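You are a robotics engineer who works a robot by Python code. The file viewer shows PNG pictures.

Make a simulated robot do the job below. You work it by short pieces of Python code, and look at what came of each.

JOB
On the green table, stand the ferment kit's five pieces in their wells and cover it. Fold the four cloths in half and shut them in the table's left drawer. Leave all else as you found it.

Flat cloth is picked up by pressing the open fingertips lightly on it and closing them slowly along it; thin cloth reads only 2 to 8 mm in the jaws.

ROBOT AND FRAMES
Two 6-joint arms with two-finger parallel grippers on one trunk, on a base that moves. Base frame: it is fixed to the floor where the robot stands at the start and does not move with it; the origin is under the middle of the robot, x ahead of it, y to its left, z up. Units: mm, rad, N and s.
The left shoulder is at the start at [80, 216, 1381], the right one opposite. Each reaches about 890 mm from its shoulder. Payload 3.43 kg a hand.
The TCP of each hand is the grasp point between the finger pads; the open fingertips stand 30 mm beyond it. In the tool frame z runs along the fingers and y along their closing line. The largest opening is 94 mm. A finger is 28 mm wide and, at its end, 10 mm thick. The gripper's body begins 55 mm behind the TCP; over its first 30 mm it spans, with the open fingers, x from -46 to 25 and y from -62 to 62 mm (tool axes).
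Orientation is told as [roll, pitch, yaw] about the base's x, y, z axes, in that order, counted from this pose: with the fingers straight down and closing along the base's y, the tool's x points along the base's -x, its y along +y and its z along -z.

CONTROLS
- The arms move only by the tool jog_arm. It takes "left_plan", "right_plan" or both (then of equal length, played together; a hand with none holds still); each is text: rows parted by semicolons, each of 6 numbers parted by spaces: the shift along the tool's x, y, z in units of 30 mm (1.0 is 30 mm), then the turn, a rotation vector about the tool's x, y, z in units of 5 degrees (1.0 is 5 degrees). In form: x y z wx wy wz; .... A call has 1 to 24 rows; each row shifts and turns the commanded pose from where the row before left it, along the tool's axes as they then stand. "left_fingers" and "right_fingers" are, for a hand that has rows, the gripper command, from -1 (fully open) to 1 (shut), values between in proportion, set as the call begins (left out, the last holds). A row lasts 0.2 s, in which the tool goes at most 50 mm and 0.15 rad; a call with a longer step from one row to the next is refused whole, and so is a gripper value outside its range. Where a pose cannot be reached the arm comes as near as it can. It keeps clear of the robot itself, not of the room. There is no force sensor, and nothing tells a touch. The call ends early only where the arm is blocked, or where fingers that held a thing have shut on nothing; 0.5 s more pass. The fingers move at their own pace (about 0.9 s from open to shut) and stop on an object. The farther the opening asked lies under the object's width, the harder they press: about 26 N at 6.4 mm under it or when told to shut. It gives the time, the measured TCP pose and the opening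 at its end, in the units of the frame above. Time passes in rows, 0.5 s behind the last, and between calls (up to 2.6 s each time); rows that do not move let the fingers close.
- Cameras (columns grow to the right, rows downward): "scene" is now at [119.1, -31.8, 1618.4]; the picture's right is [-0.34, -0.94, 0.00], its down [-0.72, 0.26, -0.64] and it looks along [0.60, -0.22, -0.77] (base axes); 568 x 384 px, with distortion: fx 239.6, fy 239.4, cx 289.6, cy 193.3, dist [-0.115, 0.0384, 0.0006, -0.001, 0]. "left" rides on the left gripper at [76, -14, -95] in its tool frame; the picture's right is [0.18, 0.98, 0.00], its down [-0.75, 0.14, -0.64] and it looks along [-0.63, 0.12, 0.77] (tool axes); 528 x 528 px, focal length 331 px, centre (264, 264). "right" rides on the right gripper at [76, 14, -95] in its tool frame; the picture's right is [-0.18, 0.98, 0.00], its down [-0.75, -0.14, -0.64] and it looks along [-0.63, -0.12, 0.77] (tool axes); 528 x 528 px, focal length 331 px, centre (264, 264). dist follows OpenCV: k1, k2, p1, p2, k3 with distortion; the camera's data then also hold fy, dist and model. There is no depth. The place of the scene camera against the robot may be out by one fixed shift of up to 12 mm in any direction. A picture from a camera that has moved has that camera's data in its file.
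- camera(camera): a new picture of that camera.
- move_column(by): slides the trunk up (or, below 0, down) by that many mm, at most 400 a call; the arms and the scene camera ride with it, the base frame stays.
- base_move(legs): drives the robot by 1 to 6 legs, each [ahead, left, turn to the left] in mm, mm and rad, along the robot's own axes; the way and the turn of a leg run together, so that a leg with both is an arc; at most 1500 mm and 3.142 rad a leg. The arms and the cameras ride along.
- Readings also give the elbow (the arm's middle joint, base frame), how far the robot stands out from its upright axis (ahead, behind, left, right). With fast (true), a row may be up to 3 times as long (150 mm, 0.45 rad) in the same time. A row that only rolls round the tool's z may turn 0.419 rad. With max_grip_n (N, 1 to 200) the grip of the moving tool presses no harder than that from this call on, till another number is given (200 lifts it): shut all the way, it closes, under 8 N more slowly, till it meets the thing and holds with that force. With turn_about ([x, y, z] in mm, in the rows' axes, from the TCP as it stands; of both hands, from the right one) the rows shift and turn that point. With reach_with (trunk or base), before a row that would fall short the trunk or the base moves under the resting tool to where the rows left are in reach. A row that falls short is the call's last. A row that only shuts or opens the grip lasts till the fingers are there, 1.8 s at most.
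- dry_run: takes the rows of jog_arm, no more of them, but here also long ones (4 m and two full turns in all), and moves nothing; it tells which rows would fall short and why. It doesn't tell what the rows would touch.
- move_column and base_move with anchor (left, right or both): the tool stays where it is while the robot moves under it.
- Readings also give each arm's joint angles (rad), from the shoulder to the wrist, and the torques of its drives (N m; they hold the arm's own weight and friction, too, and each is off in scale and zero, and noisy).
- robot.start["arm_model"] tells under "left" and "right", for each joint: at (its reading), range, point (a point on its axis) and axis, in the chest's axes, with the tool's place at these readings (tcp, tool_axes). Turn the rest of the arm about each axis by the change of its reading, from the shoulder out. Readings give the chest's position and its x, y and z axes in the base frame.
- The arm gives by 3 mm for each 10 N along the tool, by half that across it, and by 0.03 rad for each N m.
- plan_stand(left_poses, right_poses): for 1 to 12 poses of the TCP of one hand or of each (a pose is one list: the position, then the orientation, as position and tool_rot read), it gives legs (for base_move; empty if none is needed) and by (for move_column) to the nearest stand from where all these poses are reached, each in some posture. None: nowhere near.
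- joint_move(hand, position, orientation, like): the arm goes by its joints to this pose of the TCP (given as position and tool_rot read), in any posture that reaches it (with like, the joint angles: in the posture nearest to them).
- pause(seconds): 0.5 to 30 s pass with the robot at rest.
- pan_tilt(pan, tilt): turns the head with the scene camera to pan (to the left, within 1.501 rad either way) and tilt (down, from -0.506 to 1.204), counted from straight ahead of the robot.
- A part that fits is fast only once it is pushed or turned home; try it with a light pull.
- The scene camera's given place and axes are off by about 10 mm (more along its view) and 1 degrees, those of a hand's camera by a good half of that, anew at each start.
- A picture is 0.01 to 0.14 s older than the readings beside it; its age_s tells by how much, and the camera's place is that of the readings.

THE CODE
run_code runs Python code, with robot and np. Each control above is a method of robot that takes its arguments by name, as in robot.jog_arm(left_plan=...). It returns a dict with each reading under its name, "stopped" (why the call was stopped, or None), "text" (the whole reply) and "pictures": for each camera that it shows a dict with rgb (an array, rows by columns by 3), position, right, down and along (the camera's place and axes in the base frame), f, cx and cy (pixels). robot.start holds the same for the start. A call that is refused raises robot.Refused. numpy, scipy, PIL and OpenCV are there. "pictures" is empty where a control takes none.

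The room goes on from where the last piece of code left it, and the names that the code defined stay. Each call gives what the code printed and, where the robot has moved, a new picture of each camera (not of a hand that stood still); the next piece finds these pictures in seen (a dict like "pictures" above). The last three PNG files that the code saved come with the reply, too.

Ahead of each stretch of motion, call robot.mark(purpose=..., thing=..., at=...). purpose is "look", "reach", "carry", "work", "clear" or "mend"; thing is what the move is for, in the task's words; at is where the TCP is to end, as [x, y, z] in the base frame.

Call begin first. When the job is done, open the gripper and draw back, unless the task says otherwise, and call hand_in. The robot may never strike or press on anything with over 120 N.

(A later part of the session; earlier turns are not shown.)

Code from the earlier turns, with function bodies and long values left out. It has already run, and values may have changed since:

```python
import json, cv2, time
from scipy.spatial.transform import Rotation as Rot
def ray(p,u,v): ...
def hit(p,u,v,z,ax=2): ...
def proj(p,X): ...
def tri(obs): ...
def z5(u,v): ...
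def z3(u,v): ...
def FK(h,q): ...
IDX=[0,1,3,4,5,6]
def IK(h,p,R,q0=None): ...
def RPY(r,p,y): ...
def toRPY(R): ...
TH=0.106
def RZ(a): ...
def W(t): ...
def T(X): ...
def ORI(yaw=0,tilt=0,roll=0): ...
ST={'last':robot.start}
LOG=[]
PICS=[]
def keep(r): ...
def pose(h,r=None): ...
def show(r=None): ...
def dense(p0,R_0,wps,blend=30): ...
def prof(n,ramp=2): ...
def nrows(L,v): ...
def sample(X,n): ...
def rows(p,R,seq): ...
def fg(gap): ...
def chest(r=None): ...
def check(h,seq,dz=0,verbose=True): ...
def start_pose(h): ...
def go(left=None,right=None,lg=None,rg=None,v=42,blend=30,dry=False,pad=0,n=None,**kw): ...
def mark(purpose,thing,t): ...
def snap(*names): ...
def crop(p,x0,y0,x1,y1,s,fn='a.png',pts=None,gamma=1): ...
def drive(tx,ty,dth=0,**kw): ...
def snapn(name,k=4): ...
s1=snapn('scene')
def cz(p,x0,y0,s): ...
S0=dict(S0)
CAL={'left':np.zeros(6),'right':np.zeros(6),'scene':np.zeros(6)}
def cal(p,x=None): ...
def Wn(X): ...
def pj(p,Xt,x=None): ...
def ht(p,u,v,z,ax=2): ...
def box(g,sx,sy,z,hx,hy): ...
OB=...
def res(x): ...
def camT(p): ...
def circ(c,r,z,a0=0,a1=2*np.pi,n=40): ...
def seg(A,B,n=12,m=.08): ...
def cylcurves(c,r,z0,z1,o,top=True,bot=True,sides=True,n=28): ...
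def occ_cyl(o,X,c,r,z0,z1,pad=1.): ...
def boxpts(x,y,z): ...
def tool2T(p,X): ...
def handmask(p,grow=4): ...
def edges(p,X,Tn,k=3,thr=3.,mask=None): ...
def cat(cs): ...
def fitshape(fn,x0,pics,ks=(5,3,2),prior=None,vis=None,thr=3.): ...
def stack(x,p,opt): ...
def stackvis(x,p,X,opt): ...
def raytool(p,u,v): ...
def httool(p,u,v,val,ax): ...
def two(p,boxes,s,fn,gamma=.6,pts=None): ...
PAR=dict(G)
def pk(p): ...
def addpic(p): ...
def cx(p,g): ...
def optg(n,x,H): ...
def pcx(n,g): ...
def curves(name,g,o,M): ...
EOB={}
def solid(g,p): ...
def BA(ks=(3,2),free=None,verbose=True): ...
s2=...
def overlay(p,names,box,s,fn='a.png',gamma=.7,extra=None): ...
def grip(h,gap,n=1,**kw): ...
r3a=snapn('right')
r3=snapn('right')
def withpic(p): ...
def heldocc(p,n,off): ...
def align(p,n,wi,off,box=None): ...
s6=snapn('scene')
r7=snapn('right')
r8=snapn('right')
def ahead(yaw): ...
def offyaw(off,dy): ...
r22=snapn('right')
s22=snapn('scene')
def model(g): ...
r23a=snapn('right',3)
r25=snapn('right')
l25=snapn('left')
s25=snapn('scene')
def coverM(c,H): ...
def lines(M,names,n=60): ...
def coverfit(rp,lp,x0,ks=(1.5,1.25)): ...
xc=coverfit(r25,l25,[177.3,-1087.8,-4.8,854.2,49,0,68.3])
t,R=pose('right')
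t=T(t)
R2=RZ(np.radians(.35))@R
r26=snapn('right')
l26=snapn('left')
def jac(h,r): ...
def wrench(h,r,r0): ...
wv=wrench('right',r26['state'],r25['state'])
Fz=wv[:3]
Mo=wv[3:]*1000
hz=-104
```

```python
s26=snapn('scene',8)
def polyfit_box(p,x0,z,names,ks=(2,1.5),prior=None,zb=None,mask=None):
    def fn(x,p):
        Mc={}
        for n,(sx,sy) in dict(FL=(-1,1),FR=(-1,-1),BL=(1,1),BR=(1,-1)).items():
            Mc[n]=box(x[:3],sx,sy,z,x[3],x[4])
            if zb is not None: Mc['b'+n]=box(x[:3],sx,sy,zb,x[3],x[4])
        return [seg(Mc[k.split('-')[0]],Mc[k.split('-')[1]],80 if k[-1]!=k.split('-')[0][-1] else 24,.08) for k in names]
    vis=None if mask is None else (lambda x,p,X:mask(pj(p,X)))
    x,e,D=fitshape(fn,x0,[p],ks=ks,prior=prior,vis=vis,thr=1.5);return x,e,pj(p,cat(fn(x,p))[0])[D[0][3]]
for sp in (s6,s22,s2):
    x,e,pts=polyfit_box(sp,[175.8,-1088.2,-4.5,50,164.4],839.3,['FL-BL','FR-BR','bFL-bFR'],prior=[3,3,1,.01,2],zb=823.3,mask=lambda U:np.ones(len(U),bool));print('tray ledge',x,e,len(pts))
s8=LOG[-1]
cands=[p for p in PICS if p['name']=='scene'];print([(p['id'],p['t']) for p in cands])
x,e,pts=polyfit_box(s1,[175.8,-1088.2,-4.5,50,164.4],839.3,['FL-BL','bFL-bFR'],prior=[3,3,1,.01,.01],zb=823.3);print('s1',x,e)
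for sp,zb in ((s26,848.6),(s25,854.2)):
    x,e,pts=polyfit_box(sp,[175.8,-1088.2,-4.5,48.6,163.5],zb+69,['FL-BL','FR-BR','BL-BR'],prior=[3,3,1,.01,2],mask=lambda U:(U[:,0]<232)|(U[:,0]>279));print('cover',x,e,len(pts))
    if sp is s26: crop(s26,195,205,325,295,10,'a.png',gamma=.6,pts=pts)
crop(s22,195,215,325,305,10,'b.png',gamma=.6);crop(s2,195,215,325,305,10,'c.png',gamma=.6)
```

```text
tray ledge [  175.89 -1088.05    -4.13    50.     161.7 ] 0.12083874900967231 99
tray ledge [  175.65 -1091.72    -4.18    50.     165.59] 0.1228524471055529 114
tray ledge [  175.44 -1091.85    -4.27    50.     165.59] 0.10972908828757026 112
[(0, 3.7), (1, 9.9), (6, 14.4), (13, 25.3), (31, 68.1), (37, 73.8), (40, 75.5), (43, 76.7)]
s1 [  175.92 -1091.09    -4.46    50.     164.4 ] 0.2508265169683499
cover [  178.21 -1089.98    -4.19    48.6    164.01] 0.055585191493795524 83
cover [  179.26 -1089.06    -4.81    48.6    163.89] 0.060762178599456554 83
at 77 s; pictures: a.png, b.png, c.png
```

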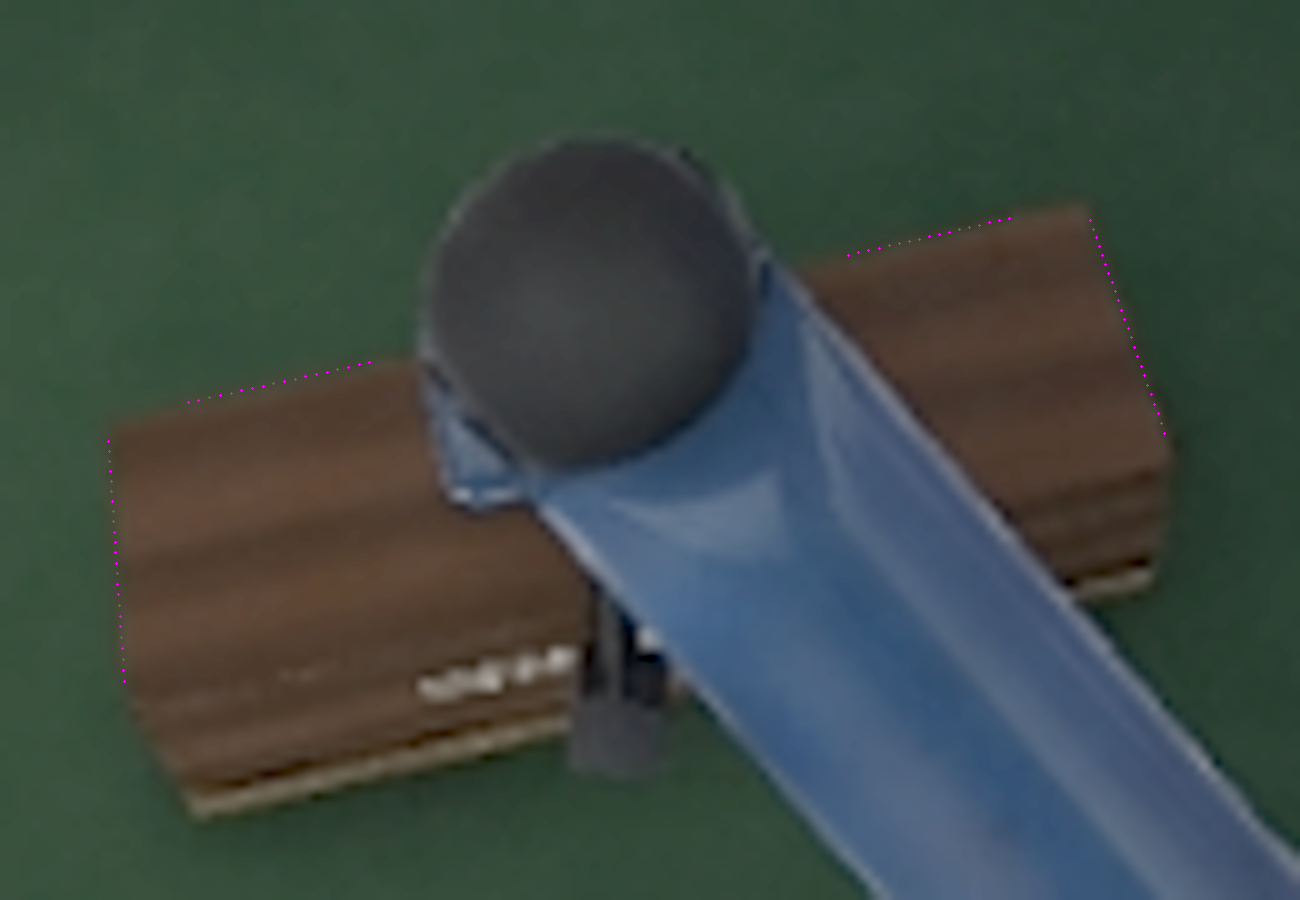

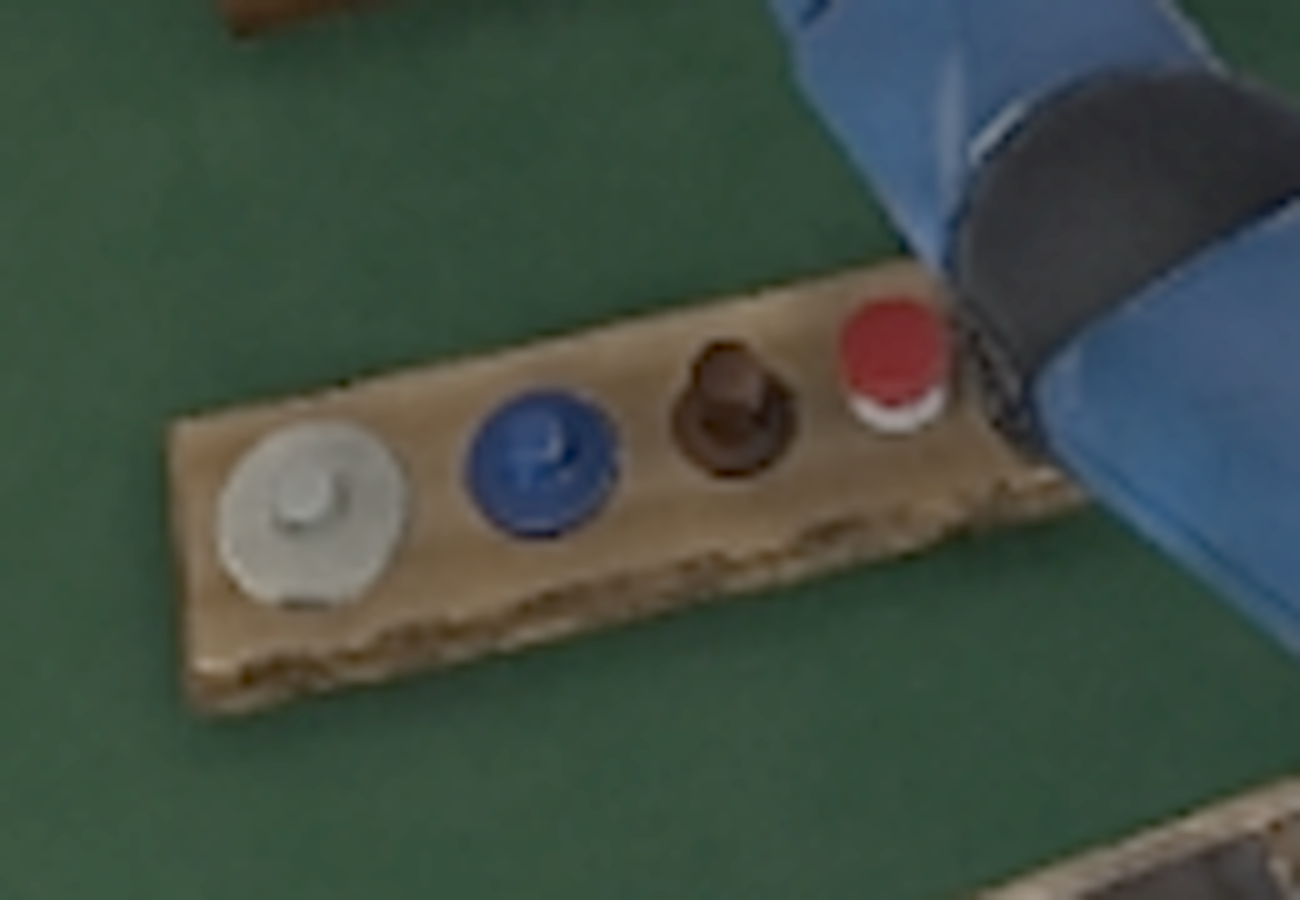

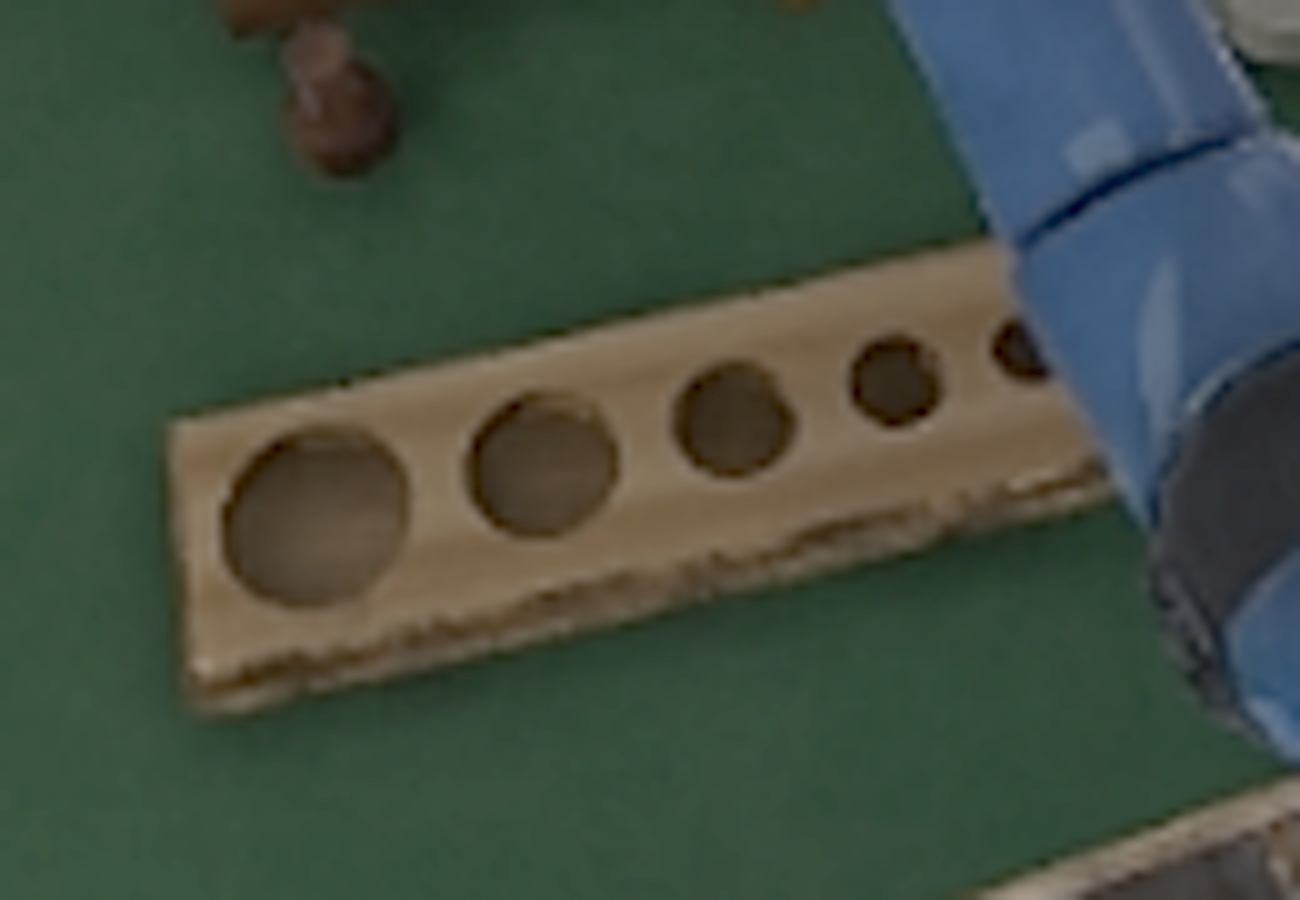

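```python
print([(r['t'],list(r.get('pictures',{}).keys())) for r in LOG if 35<r['t']<62])
```

```text
[(36.6, []), (37.5, []), (39.4, []), (41.7, []), (43.1, []), (43.9, []), (46.1, []), (47.0, []), (48.8, []), (51.9, []), (53.6, []), (54.3, []), (57.1, []), (58.1, []), (59.3, [])]
at 77 s; pictures: none, as the robot has not moved
```

```python
def fw(x,p):
    return [circ(box(x[:3],0,1,0,0,PAR['w%d'%i]),PAR['wr%d'%i]+x[3],PAR['tz']) for i in(1,2,3,4)]+[seg(box(x[:3],1,1,PAR['tz'],PAR['thx']+x[4],150),box(x[:3],1,-1,PAR['tz'],PAR['thx']+x[4],100),80)]
for sp in (s1,s2):
    x,e,D=fitshape(fw,[175.8,-1088.2,-4.5,0,0],[sp],ks=(2,1.5));print('tray by wells',x,e)
for sp in (s22,s2,s6):
    x,e,pts=polyfit_box(sp,[450.1,-1138,.33,49,163.5],892,['FL-BL','BL-BR'],prior=[3,3,1,.01,.01],mask=lambda U:(U[:,0]<235) if sp is not s6 else U[:,0]>262);print('cover on table',x,e,len(pts))
x,e,pts=polyfit_box(s1,[450.1,-1138,.33,49,163.5],892,['FL-BL','FR-BR','BL-BR'],prior=[3,3,1,.01,2],mask=lambda U:np.abs(U[:,0]-252)>6);print('cover on table s1',x,e,len(pts))
for p in (r7,r23a,r3):p['standing']=[]
r7['occ']=[(np.array([346,-1011.6]),22,823,884)]
EOB[r7['id']]=(r7,['cbFL-cbFR','cbFL-cFL']);r23a['occ']=r22['occ'];EOB[r23a['id']]=(r23a,['cbFL-cbFR','cBL-cBR','cFR-cBR'])
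EOB[r3a['id']]=(r3a,['orange','cbFL-cbFR','cbFR-cFR']);EOB[r8['id']]=(r8,EOB[r8['id']][1]+['cbFL-cbFR','cbFL-cFL'])
OB.pop('knob',None)
D=BA(ks=(3,2),verbose=False);print({k:round(PAR[k],2) for k in('H','cx','cy','ca','chx','chy','cz','kz','tx','ty','ta','thx','thy','tz','lhx','lhy','lz')})
overlay(r7,['cbFL-cbFR','cbFL-cFL'],(260,190,400,340),7,'a.png');overlay(r3a,['cbFL-cbFR','cbFR-cFR'],(40,230,180,380),7,'b.png')
print(PAR['left0'],CAL)
```

```text
tray by wells [  175.54 -1088.06    -4.5     -0.3      0.2 ] 0.07324492878791888
tray by wells [  176.04 -1087.76    -4.46    -0.25     0.32] 0.08057355250048438
cover on table [  451.7  -1138.19     0.24    49.     163.5 ] 0.05827306308252593 46
cover on table [  451.41 -1138.12     0.2     49.     163.5 ] 0.0328779560345008 46
cover on table [  451.98 -1138.       0.4     49.     163.5 ] 0.045676104971883014 25
cover on table s1 [  451.38 -1137.92     0.44    49.     163.78] 0.054481209248969195 112
{'H': 823.52, 'cx': 450.47, 'cy': -1138.2, 'ca': 0.32, 'chx': 49.43, 'chy': 163.36, 'cz': 891.48, 'kz': 168508.38, 'tx': 175.75, 'ty': -1088.12, 'ta': -4.54, 'thx': 44.14, 'thy': 157.96, 'tz': 848.49, 'lhx': 50.0, 'lhy': 164.39, 'lz': 837.16}
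0.6587739653724853 {'left': array([ 0.66, -4.65,  1.85, -0.21,  0.09,  0.21]), 'right': array([ 4.42, -1.62, -0.89,  0.09, -0.56, -0.04]), 'scene': array([ 2.12,  0.84,  7.08, -1.1 ,  0.03, -0.56])}
at 77 s; pictures: a.png, b.png
```

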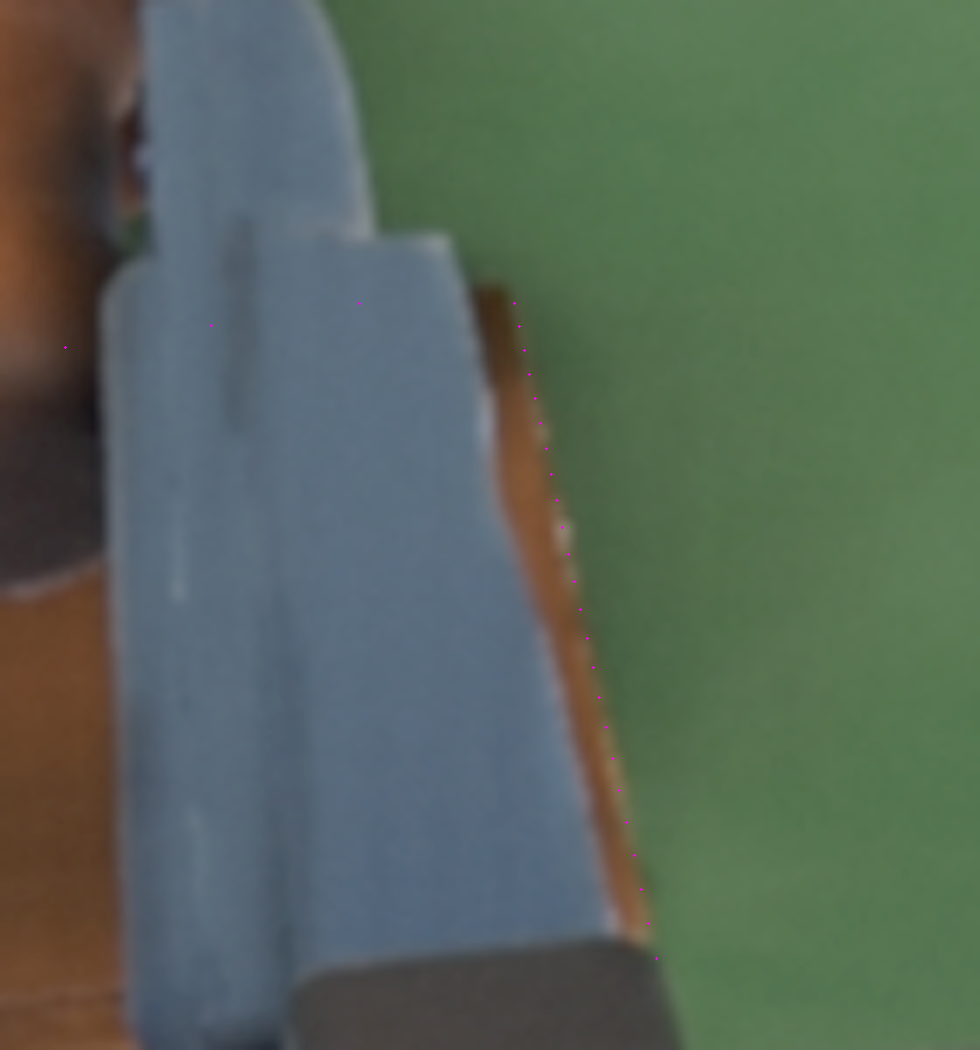

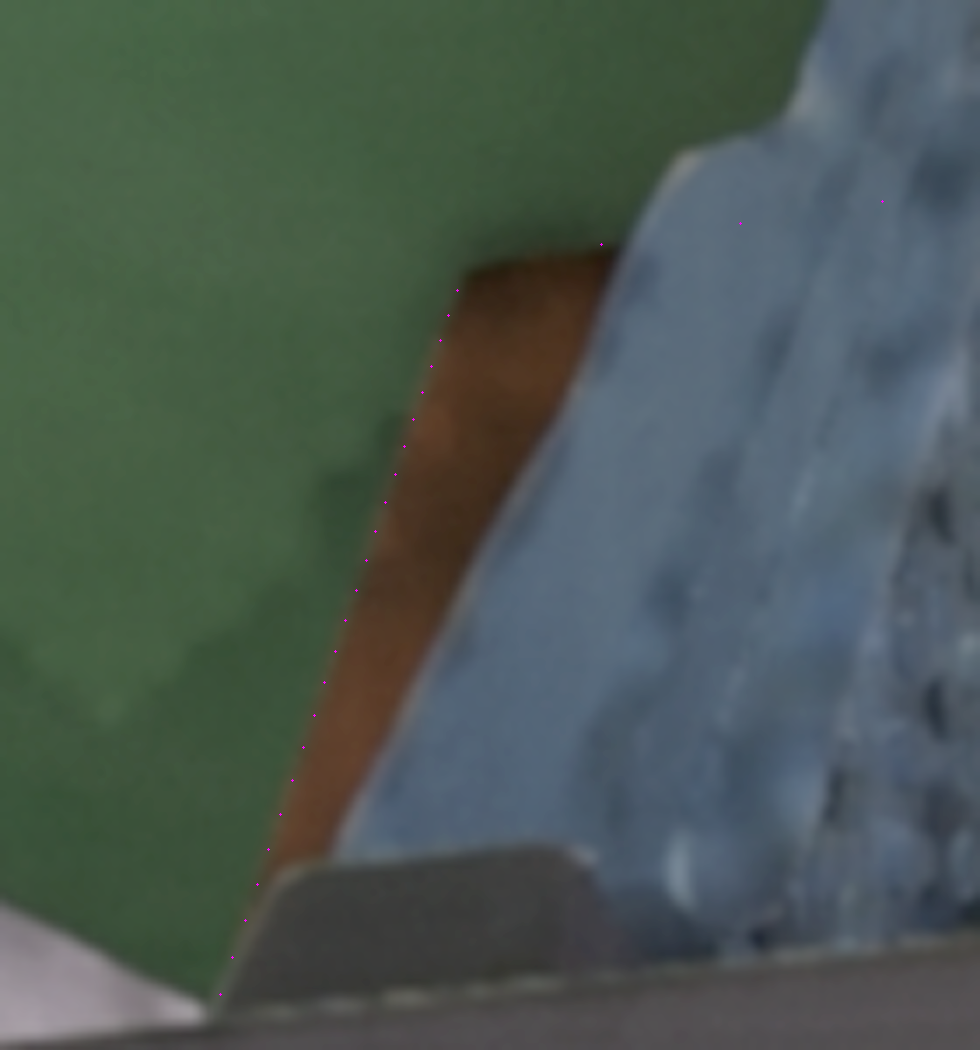

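```python
PAR['kz']=918
t,R=pose('right');t=T(t);R2=RZ(np.radians(-.27))@R
mark('mend','cover of the ferment kit',t+[-.7,2,3])
go(right=[(t+[0,0,3],R),(t+[-.7,2,3],R2)],n=4,blend=0);show()
r27=snapn('right');l27=snapn('left');s27=snapn('scene',8)
print(wrench('right',r27['state'],r25['state']))
def scenecover(sp,zb):
    x,e,pts=polyfit_box(sp,[177,-1088.2,-4.5,49.4,163.5],zb+68.5,['FL-BL','FR-BR','BL-BR'],prior=[3,3,1,.01,2],mask=lambda U:(U[:,0]<232)|(U[:,0]>279));print('cover',x,e,len(pts))
print('tray',fitshape(fw,[175.8,-1088.2,-4.5,0,0],[s2],ks=(2,1.5))[0])
scenecover(s26,848.8);zb=T(pose('right')[0])[2]-104.2;scenecover(s27,zb);print(zb)
print(cv2.phaseCorrelate(cv2.cvtColor(r25['rgb'][:150,200:],cv2.COLOR_RGB2GRAY).astype(float),cv2.cvtColor(r27['rgb'][:150,200:],cv2.COLOR_RGB2GRAY).astype(float)))
```

```text
t 77.8 stopped None base [580.7, -1057.0, 0.105] chest z 1386.0
  left T [ 157.25 -784.84  965.2 ] yaw,tilt,roll [-45.09  18.11   0.11] gap 93.9 q [0.241, 0.021, 0.0, 2.101, 0.29, -1.941, -0.899] tq [0.31, 9.4, -0.59, 7.92, 0.14, 0.21, 0.02]
  right T [  169.07 -1088.6    952.9 ] yaw,tilt,roll [-4.3  20.63 -0.11] gap 31.2 q [-0.497, 0.051, 0.0, 2.016, -0.197, -1.758, 0.506] tq [-1.52, 7.19, 0.06, 2.04, 1.3, 0.06, 0.13]
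[-2.14 -5.6  15.02 -0.02 -0.42  0.08]
tray [  176.07 -1087.72    -4.48    -0.25     0.29]
cover [  177.78 -1089.97    -4.21    49.4    164.24] 0.052917183355518156 83
cover [  177.78 -1089.84    -4.18    49.4    164.15] 0.06825537540227872 83
848.6999999999998
((-0.6940746182114879, -1.3997677284774852), 0.9537503690086665)
at 78 s; pictures: scene
```

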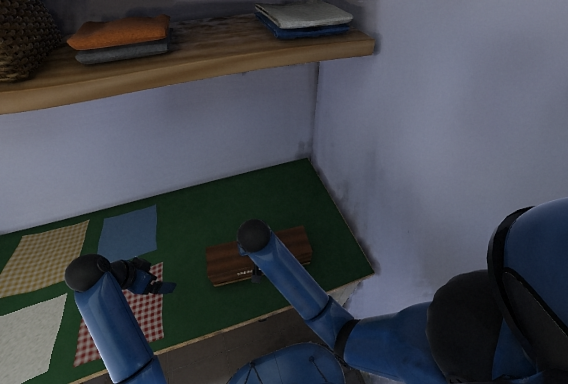

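```python
t,R=pose('right');t=T(t)
go(right=[(t+[0,0,8],R)],n=2);show()
r28=snapn('right');l28=snapn('left');s28=snapn('scene',8)
print(wrench('right',r28['state'],r25['state']))
zb=T(pose('right')[0])[2]-104.2;scenecover(s28,zb);scenecover(s25,854.1);print(zb)
print(cv2.phaseCorrelate(cv2.cvtColor(r25['rgb'][:150,200:],cv2.COLOR_RGB2GRAY).astype(float),cv2.cvtColor(r28['rgb'][:150,200:],cv2.COLOR_RGB2GRAY).astype(float)))
l28['standing']=[];r28['standing']=[]
EOB[l28['id']]=(l28,['lbFL-lbFR','lbFL-lbBL']);EOB[r28['id']]=(r28,['lbFL-lbFR'])
D=BA(ks=(3,2),free=lambda k:k.startswith((pk(l28)+'_',pk(r28)+'_')),verbose=False)
def edgeoff(p,M,k,kk=2,n=80):
    "signed offset (mm, horizontal, outward +x) of a front edge, at several places along it"
    with withpic(p):
        X,Tn=seg(M[k.split('-')[0]],M[k.split('-')[1]],n,.01);E,N,ok=edges(p,X,Tn,kk)
        Y=np.array([ht(p,*e,x[2]) for e,x in zip(E,X)]);d=(Y-X)@np.array([np.cos(np.radians(PAR['ta'])),np.sin(np.radians(PAR['ta'])),0])
    s=X[:,1]-PAR['ty'];return [(int(np.mean(c)),round(float(np.median(e)),2)) for c,e in zip(np.array_split(s[ok],3),np.array_split(d[ok],3)) if len(c)]
Mc=coverM(np.array([PAR['tx'],PAR['ty'],PAR['ta']]),zb)
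print('front edge vs ideal: right cam',edgeoff(r28,Mc,'cbFL-cbFR'),'left cam',edgeoff(l28,Mc,'cbFL-cbFR'))
with withpic(l28): crop(l28,0,130,260,360,5,pts=pj(l28,lines(Mc,['cbFL-cbFR','cbFL-cbBL','cbBL-cBL','cBL-cBR'])),gamma=.65)
with withpic(r28): crop(r28,0,0,260,100,5,'b.png',pts=pj(r28,lines(Mc,['cbFL-cbFR'],120)),gamma=.65)
```

```text
t 79.4 stopped None base [580.6, -1056.9, 0.105] chest z 1386.0
  left T [ 158.13 -784.13  964.7 ] yaw,tilt,roll [-45.09  18.11  -0.  ] gap 93.9 q [0.241, 0.021, 0.0, 2.101, 0.29, -1.941, -0.897] tq [-0.03, 8.62, -0.54, 7.3, 0.17, 0.19, 0.0]
  right T [  169.18 -1086.7    954.4 ] yaw,tilt,roll [-4.18 20.   -0.  ] gap 31.2 q [-0.497, 0.058, 0.0, 2.018, -0.192, -1.773, 0.504] tq [-0.51, 11.27, 0.08, 7.6, -0.41, 0.62, 0.14]
[ 2.69 -1.15  0.5   0.31  0.7   0.18]
cover [  177.91 -1087.52    -4.2     49.4    164.3 ] 0.046813186766731164 83
cover [  178.98 -1089.05    -4.83    49.4    164.18] 0.06325954520419044 83
850.1999999999998
((-0.37600246233975554, -0.6934399738626666), 0.9843824309673114)
front edge vs ideal: right cam [(-18, 0.11), (-52, 0.33), (-84, 0.49)] left cam [(141, -0.6), (94, -0.32), (50, -0.15)]
at 79 s; pictures: scene, a.png, b.png
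```

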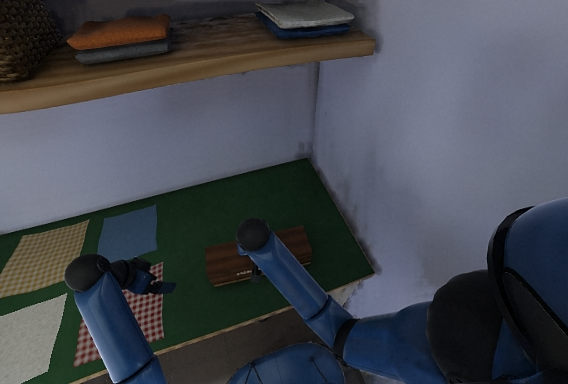

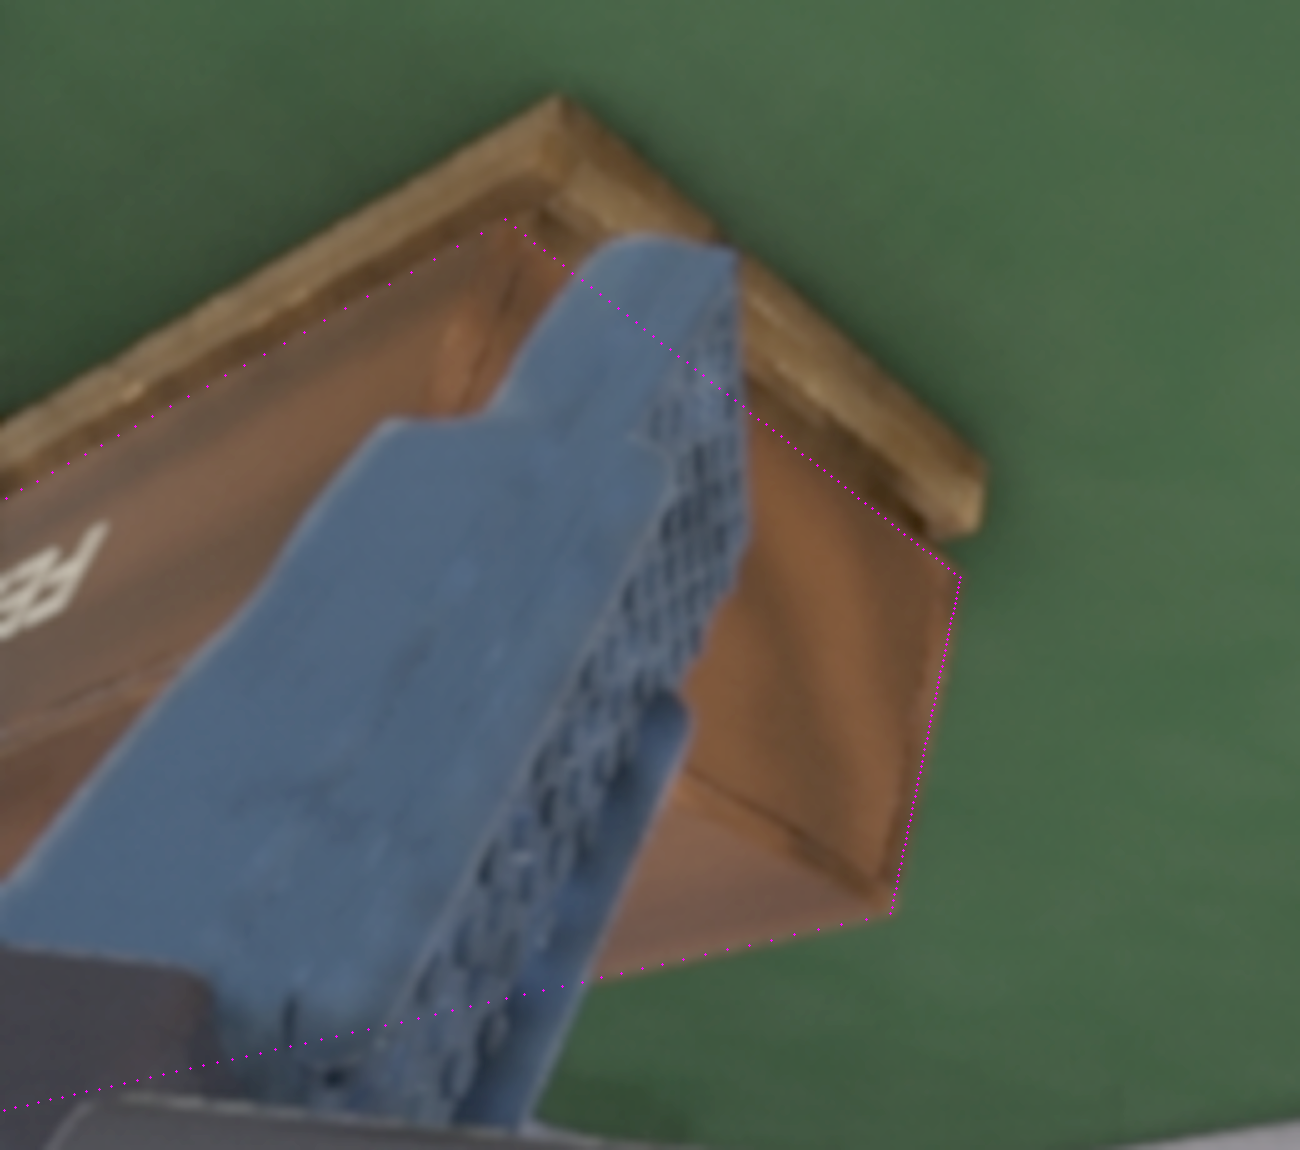

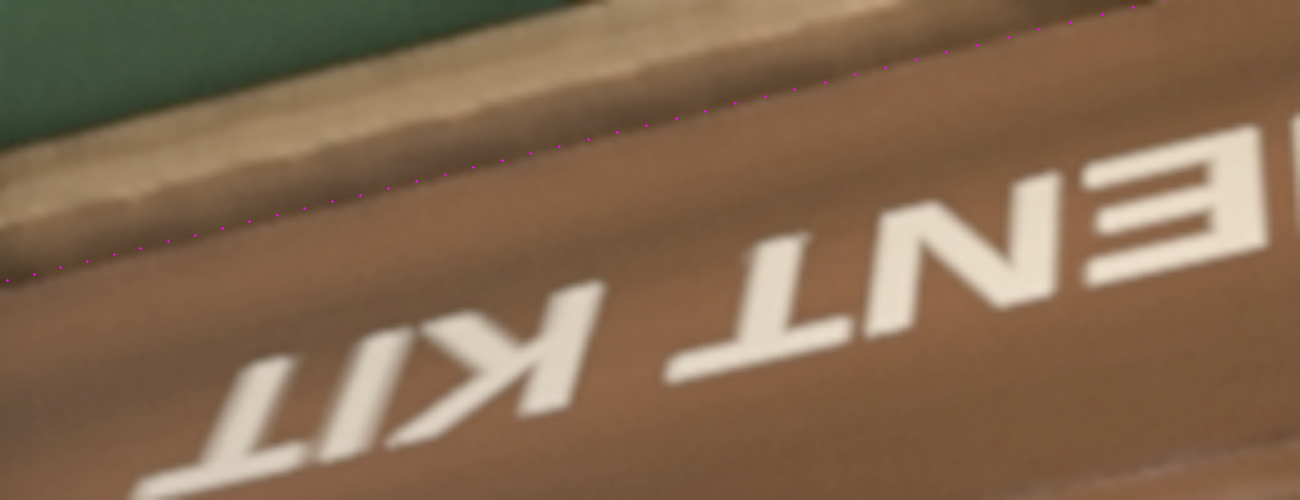

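```python
t,R=pose('right');t=T(t);R2=RZ(np.radians(-.28))@R
mark('carry','cover onto the ferment kit',t+[0,0,-10.5])
go(right=[(t+[-.1,-.2,0],R2),(t+[-.1,-.2,-10.5],R2)],n=6,blend=0);show()
r29=snapn('right');l29=snapn('left')
print(wrench('right',r29['state'],r25['state']))
crop(l29,0,130,260,360,4,gamma=.65);crop(r29,0,0,260,100,5,'b.png',gamma=.65)
```

```text
t 80.8 stopped None base [580.6, -1056.9, 0.105] chest z 1386.0
  left T [ 158.24 -784.04  964.5 ] yaw,tilt,roll [-45.09  18.11  -0.  ] gap 93.9 q [0.241, 0.021, 0.0, 2.101, 0.29, -1.941, -0.899] tq [-0.22, 9.44, -0.65, 7.15, 0.2, 0.21, -0.08]
  right T [  168.97 -1086.78   943.1 ] yaw,tilt,roll [-4.7  19.88 -0.11] gap 31.2 q [-0.499, 0.047, 0.0, 1.993, -0.192, -1.742, 0.52] tq [-0.03, 11.89, -0.01, 7.31, -0.37, 0.56, 0.15]
[-0.14 -1.17  0.29  0.3   0.07  0.2 ]
at 81 s; pictures: scene, right, a.png, b.png
```

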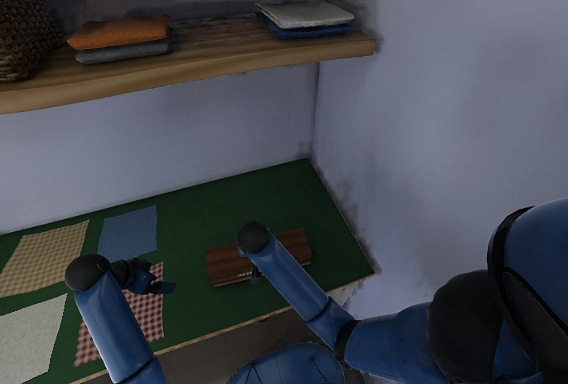

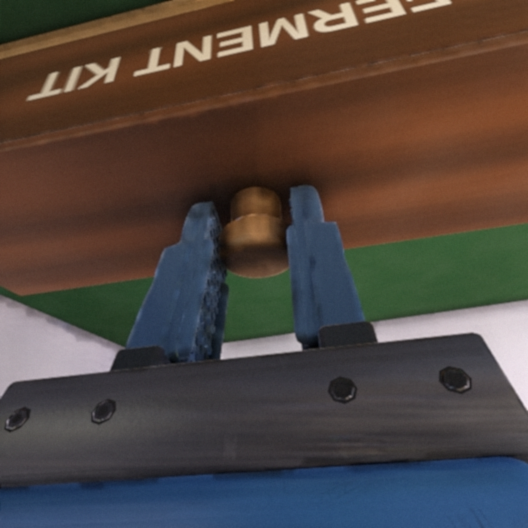

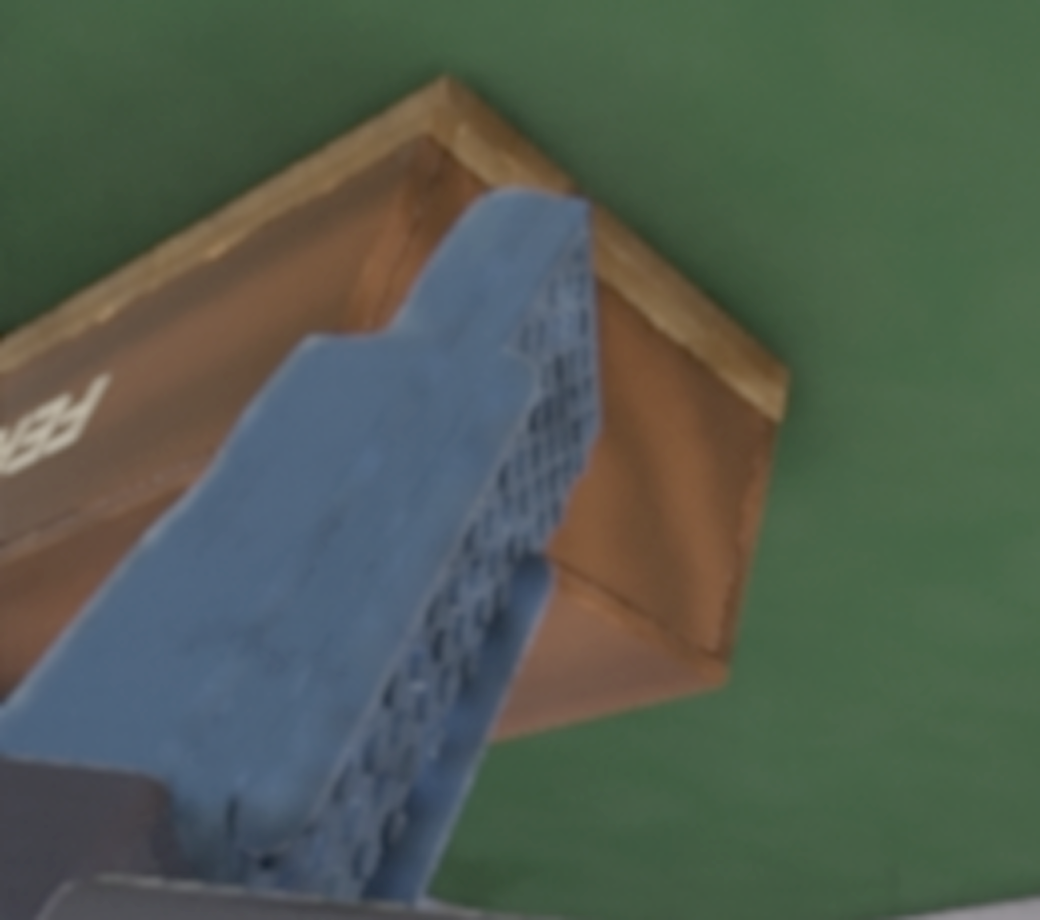

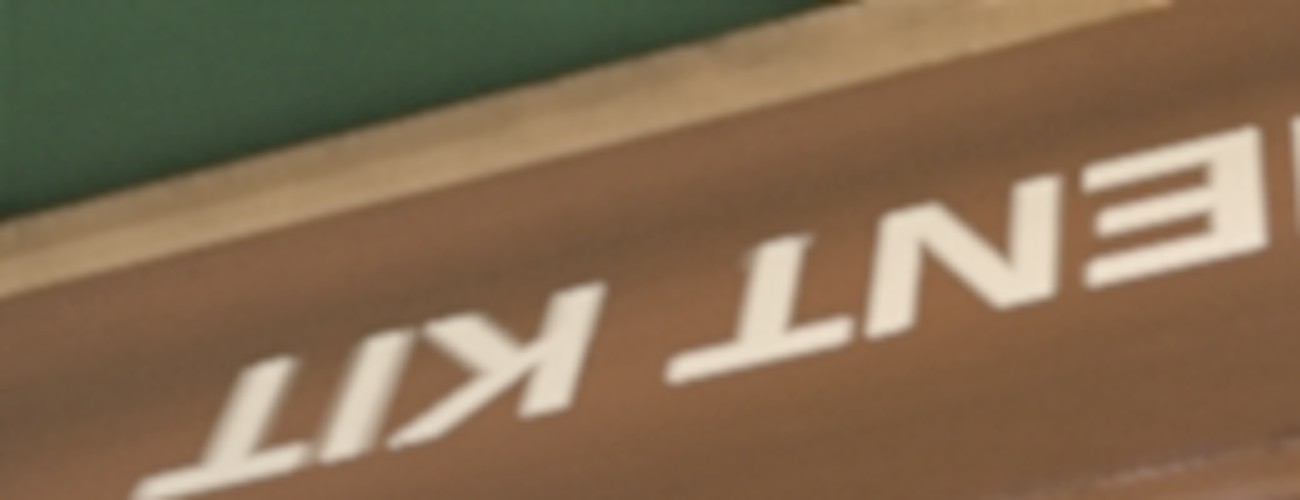

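```python
t,R=pose('right');t=T(t)
go(right=[(t+[0,0,-2],R)],n=1);print(wrench('right',ST['last'],r25['state']),T(pose('right')[0]))
mark('clear','cover of the ferment kit',[120,-1190,1000])
grip('right',60)
r30=snapn('right',2)
t=T(pose('right')[0])
go(right=[(t+[-14,0,42],None),([120,-1190,995],ORI(0,22))],v=36,blend=20);show()
keep(robot.pan_tilt(pan=0.45,tilt=1.1))
s31=snapn('scene');l31=snapn('left');r31=snapn('right')
crop(s31,0,0,568,384,3,gamma=.65)
```

```text
[ 4.11  1.52  4.85 -0.16  0.65 -0.03] [  168.86 -1086.87   942.6 ]
t 84.1 stopped None base [580.6, -1056.9, 0.105] chest z 1386.0
  left T [ 158.03 -784.12  964.6 ] yaw,tilt,roll [-45.09  18.11  -0.  ] gap 93.9 q [0.241, 0.021, 0.0, 2.101, 0.29, -1.941, -0.899] tq [-0.04, 8.98, -1.0, 7.69, 0.18, 0.15, 0.01]
  right T [  119.46 -1190.02   995.  ] yaw,tilt,roll [ 0.11 22.12 -0.11] gap 60.0 q [-0.232, -0.14, 0.0, 2.361, -0.091, -1.845, 0.19] tq [-0.52, 6.79, -0.03, 5.67, -0.17, 0.42, 0.15]
at 86 s; pictures: scene, right, a.png
```

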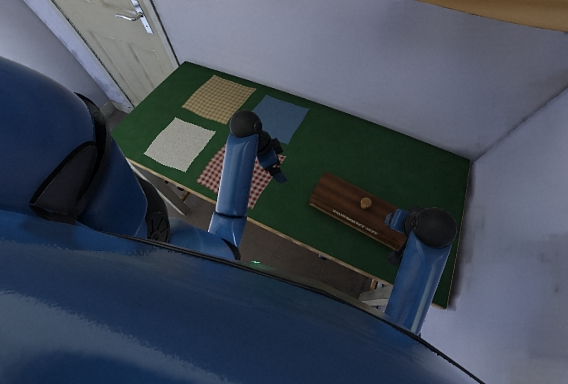

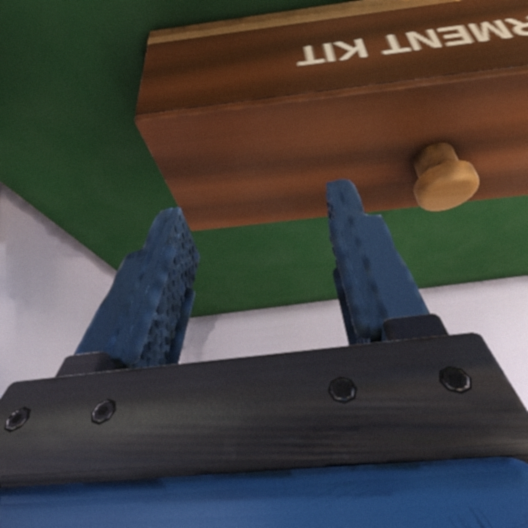

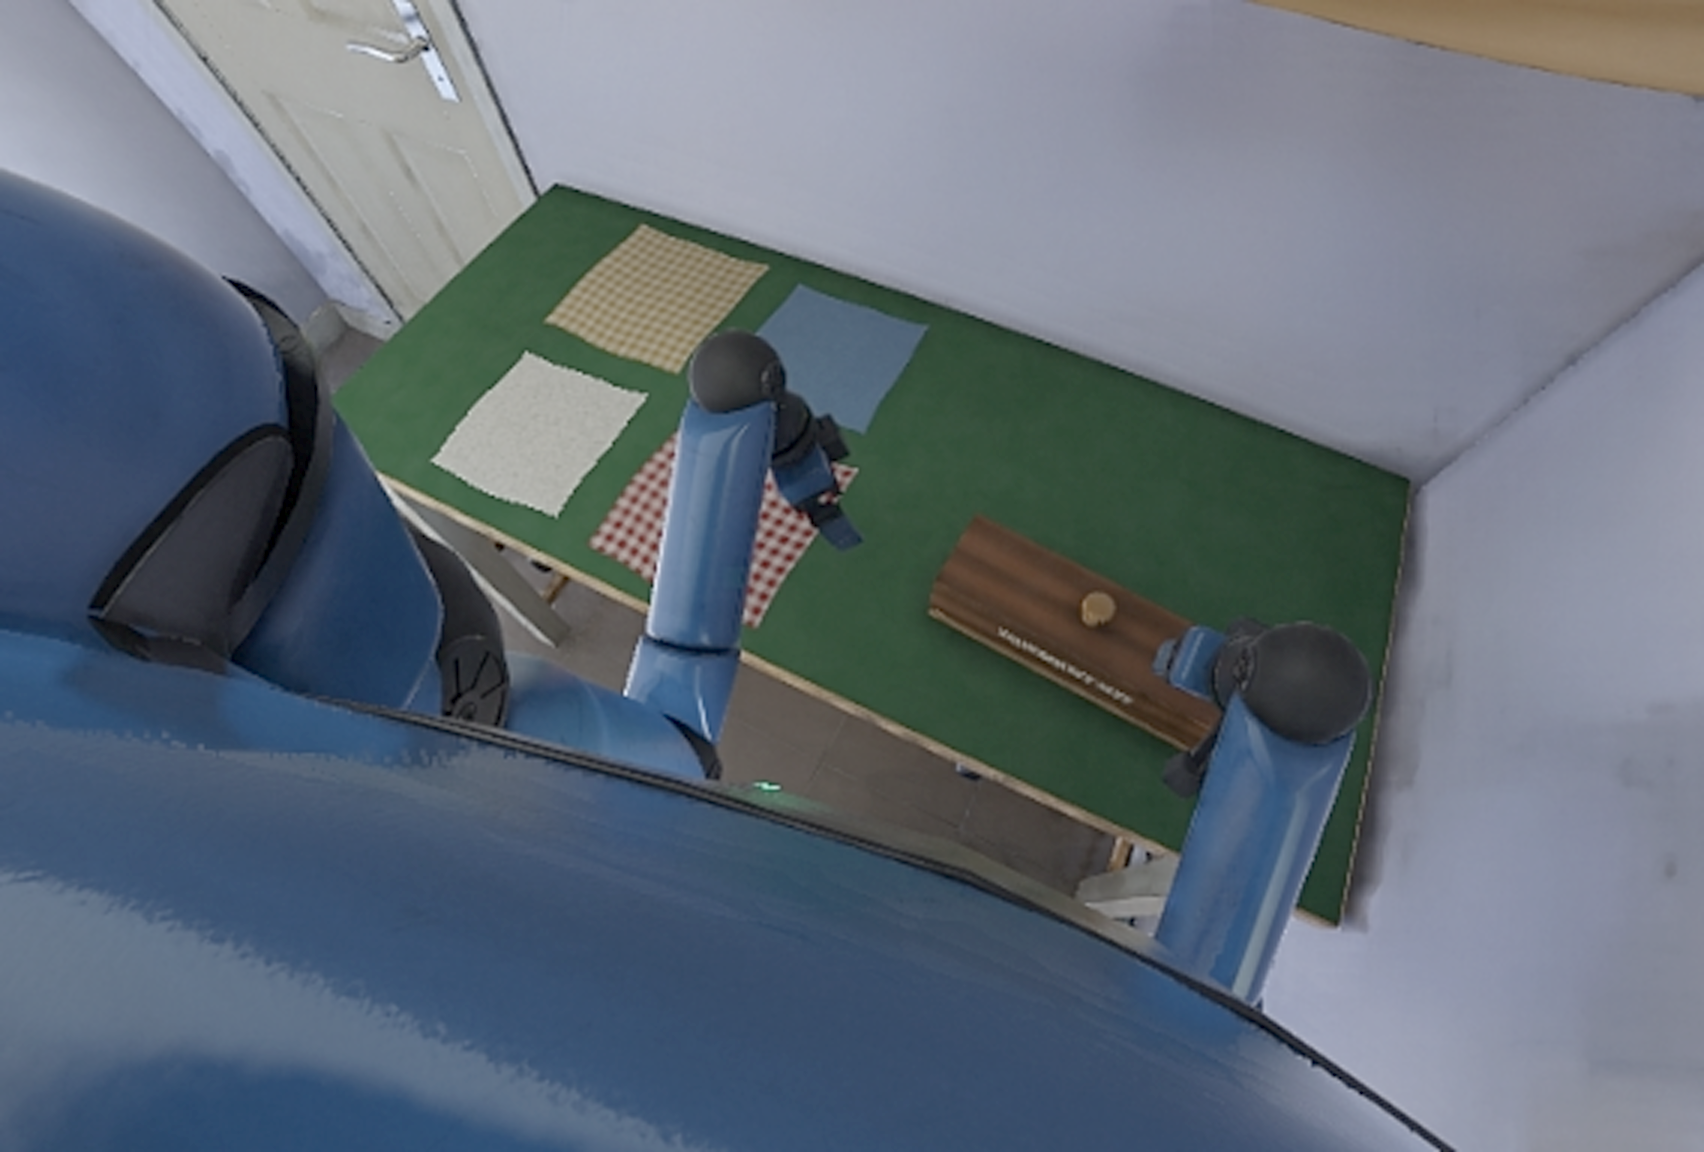

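```python
Hh=PAR['H'];e=cz(s31,0,0,3);d=cz(S0,180,60,5)
def triT(obs): 
    X,er=tri([(cal(p),u,v) for p,u,v in obs]);return T(X),er
C0=dict(w=[(470,588),(682,513),(575,384),(380,446)],r=[(747,505),(952,435),(820,307),(630,358)],y=[(345,416),(565,355),(480,241),(281,292)],b=[(615,332),(777,284),(685,198),(532,237)])
C1=dict(w=[(431,461),(556,517),(648,393),(526,351)],r=[(588,544),(755,627),(858,468),None],y=[(546,319),(683,373),(770,266),(641,224)],b=[None,(866,433),(929,326),(800,284)])
for k in C0:
    print(k,[ht(*d(*q),Hh+2)[:2].round() for q in C0[k]],'|',[ht(*e(*q),Hh+2)[:2].round() if q else None for q in C1[k]])
print('front edge',[ht(*e(*q),Hh).round() for q in [(385,472),(640,600),(900,725),(1338,921)]],[ht(*d(*q),Hh).round() for q in[(243,715),(800,522),(1403,308)]])
print('left knob',triT([d(652,622),e(541,568)]),'right knob',triT([d(1135,443),e(968,772)]))
for n,q in dict(apronTopL=(345,712),apronBotL=(347,760),split_t=(912,505),split_b=(903,540),topBot=(600,612),leg=(335,710),knobbase=(645,607)).items(): print(n,[ht(*d(*q),x,0).round() for x in (0,20,35)])
crop(S0,215,150,420,250,8,gamma=.6)
```

```text
w [array([  43., -221.]), array([  47., -440.]), array([ 265., -434.]), array([ 258., -215.])] | [array([  45., -226.]), array([  51., -441.]), array([ 272., -433.]), array([ 261., -219.])]
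r [array([  31., -502.]), array([  33., -751.]), array([ 278., -752.]), array([ 281., -508.])] | [array([  38., -503.]), array([  35., -746.]), array([ 287., -753.]), None]
y [array([ 318., -198.]), array([ 315., -447.]), array([ 564., -453.]), array([ 563., -204.])] | [array([ 326., -204.]), array([ 324., -457.]), array([ 570., -456.]), array([ 569., -209.])]
b [array([ 330., -515.]), array([ 337., -732.]), array([ 550., -730.]), array([ 545., -514.])] | [None, array([ 343., -737.]), array([ 562., -732.]), array([ 555., -518.])]
front edge [array([   3., -176.,  824.]), array([   4., -605.,  824.]), array([   6., -946.,  824.]), array([   15., -1444.,   824.])] [array([ -7.,   3., 824.]), array([  -8., -538.,  824.]), array([    1., -1438.,   824.])]
left knob (array([   9.32, -397.88,  724.96]), [3.0, 3.0]) right knob (array([   13.29, -1037.56,   732.2 ]), [0.1, 0.1])
apronTopL [array([  0., -82., 772.]), array([ 20., -85., 746.]), array([ 35., -88., 726.])]
apronBotL [array([  0., -74., 702.]), array([ 20., -77., 674.]), array([ 35., -80., 652.])]
split_t [array([   0., -689.,  780.]), array([  20., -711.,  754.]), array([  35., -728.,  734.])]
split_b [array([   0., -692.,  728.]), array([  20., -714.,  700.]), array([  35., -731.,  679.])]
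topBot [array([   0., -331.,  785.]), array([  20., -342.,  759.]), array([  35., -351.,  739.])]
leg [array([  0., -73., 780.]), array([ 20., -77., 753.]), array([ 35., -79., 734.])]
knobbase [array([   0., -379.,  769.]), array([  20., -392.,  742.]), array([  35., -402.,  723.])]
at 86 s; pictures: a.png
```

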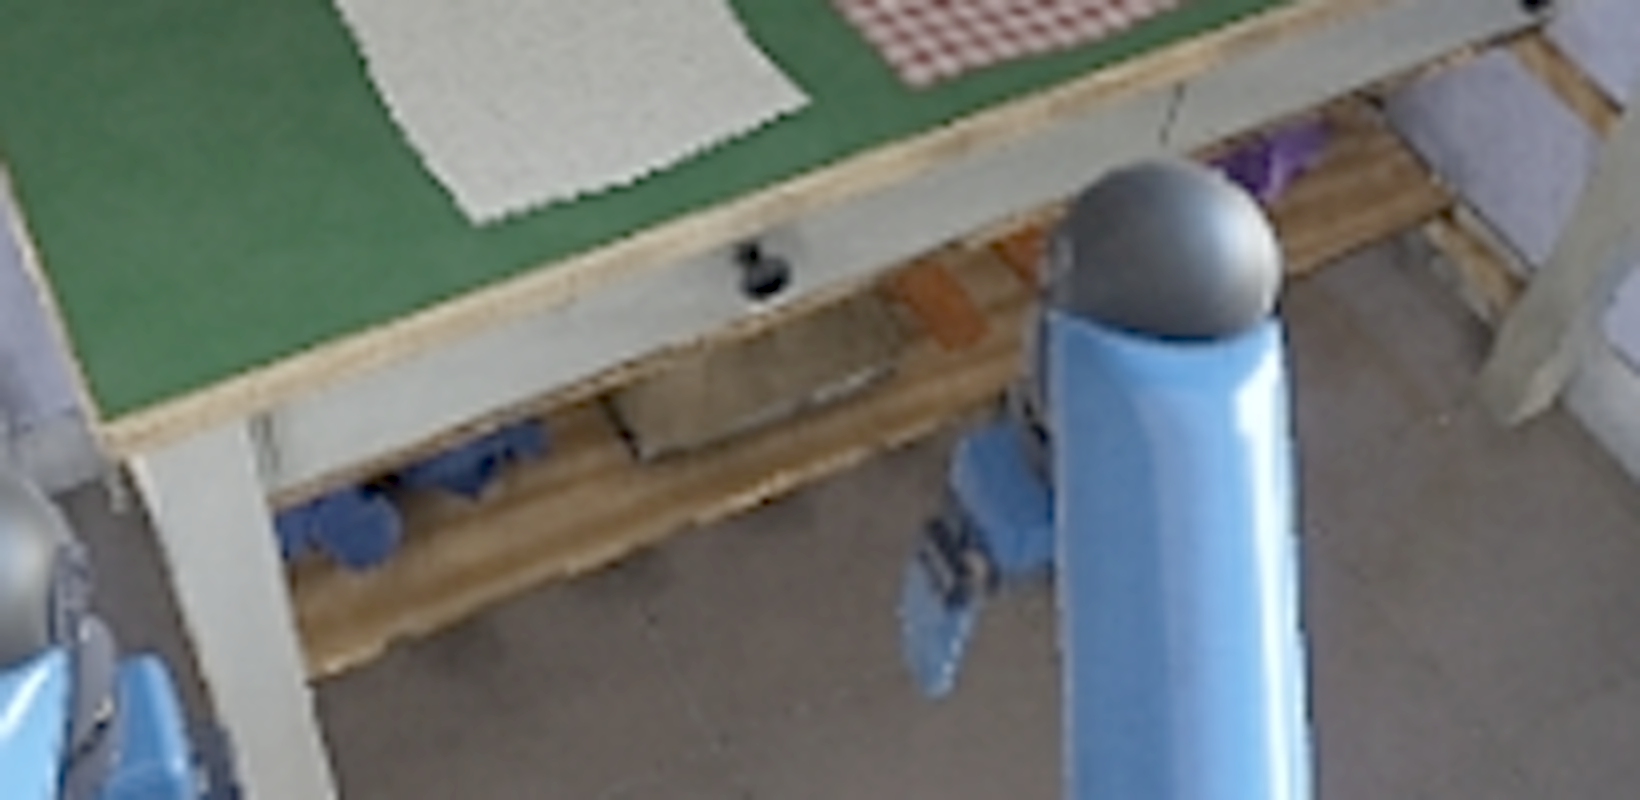

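```python
mark('reach','left drawer',[-60,-398,790])
drive(-580,-590);keep(robot.pan_tilt(pan=0.1,tilt=0.92));show()
s32=snapn('scene');l32=snapn('left');r32=snapn('right')
crop(s32,130,90,400,290,6,gamma=.65)
```

```text
t 91.0 stopped None base [243.8, -628.1, 0.104] chest z 1386.0
  left T [-130.61 -324.    964.6 ] yaw,tilt,roll [-44.98  18.11  -0.  ] gap 93.9 q [0.241, 0.021, 0.0, 2.101, 0.29, -1.941, -0.899] tq [0.13, 9.21, -0.57, 7.42, 0.16, 0.18, -0.06]
  right T [-168.28 -729.99  994.6 ] yaw,tilt,roll [ 0.23 22.12 -0.11] gap 60.0 q [-0.234, -0.14, 0.0, 2.361, -0.091, -1.845, 0.19] tq [0.07, 6.3, -0.1, 5.82, -0.08, 0.48, 0.1]
at 91 s; pictures: scene, right, left, a.png
```

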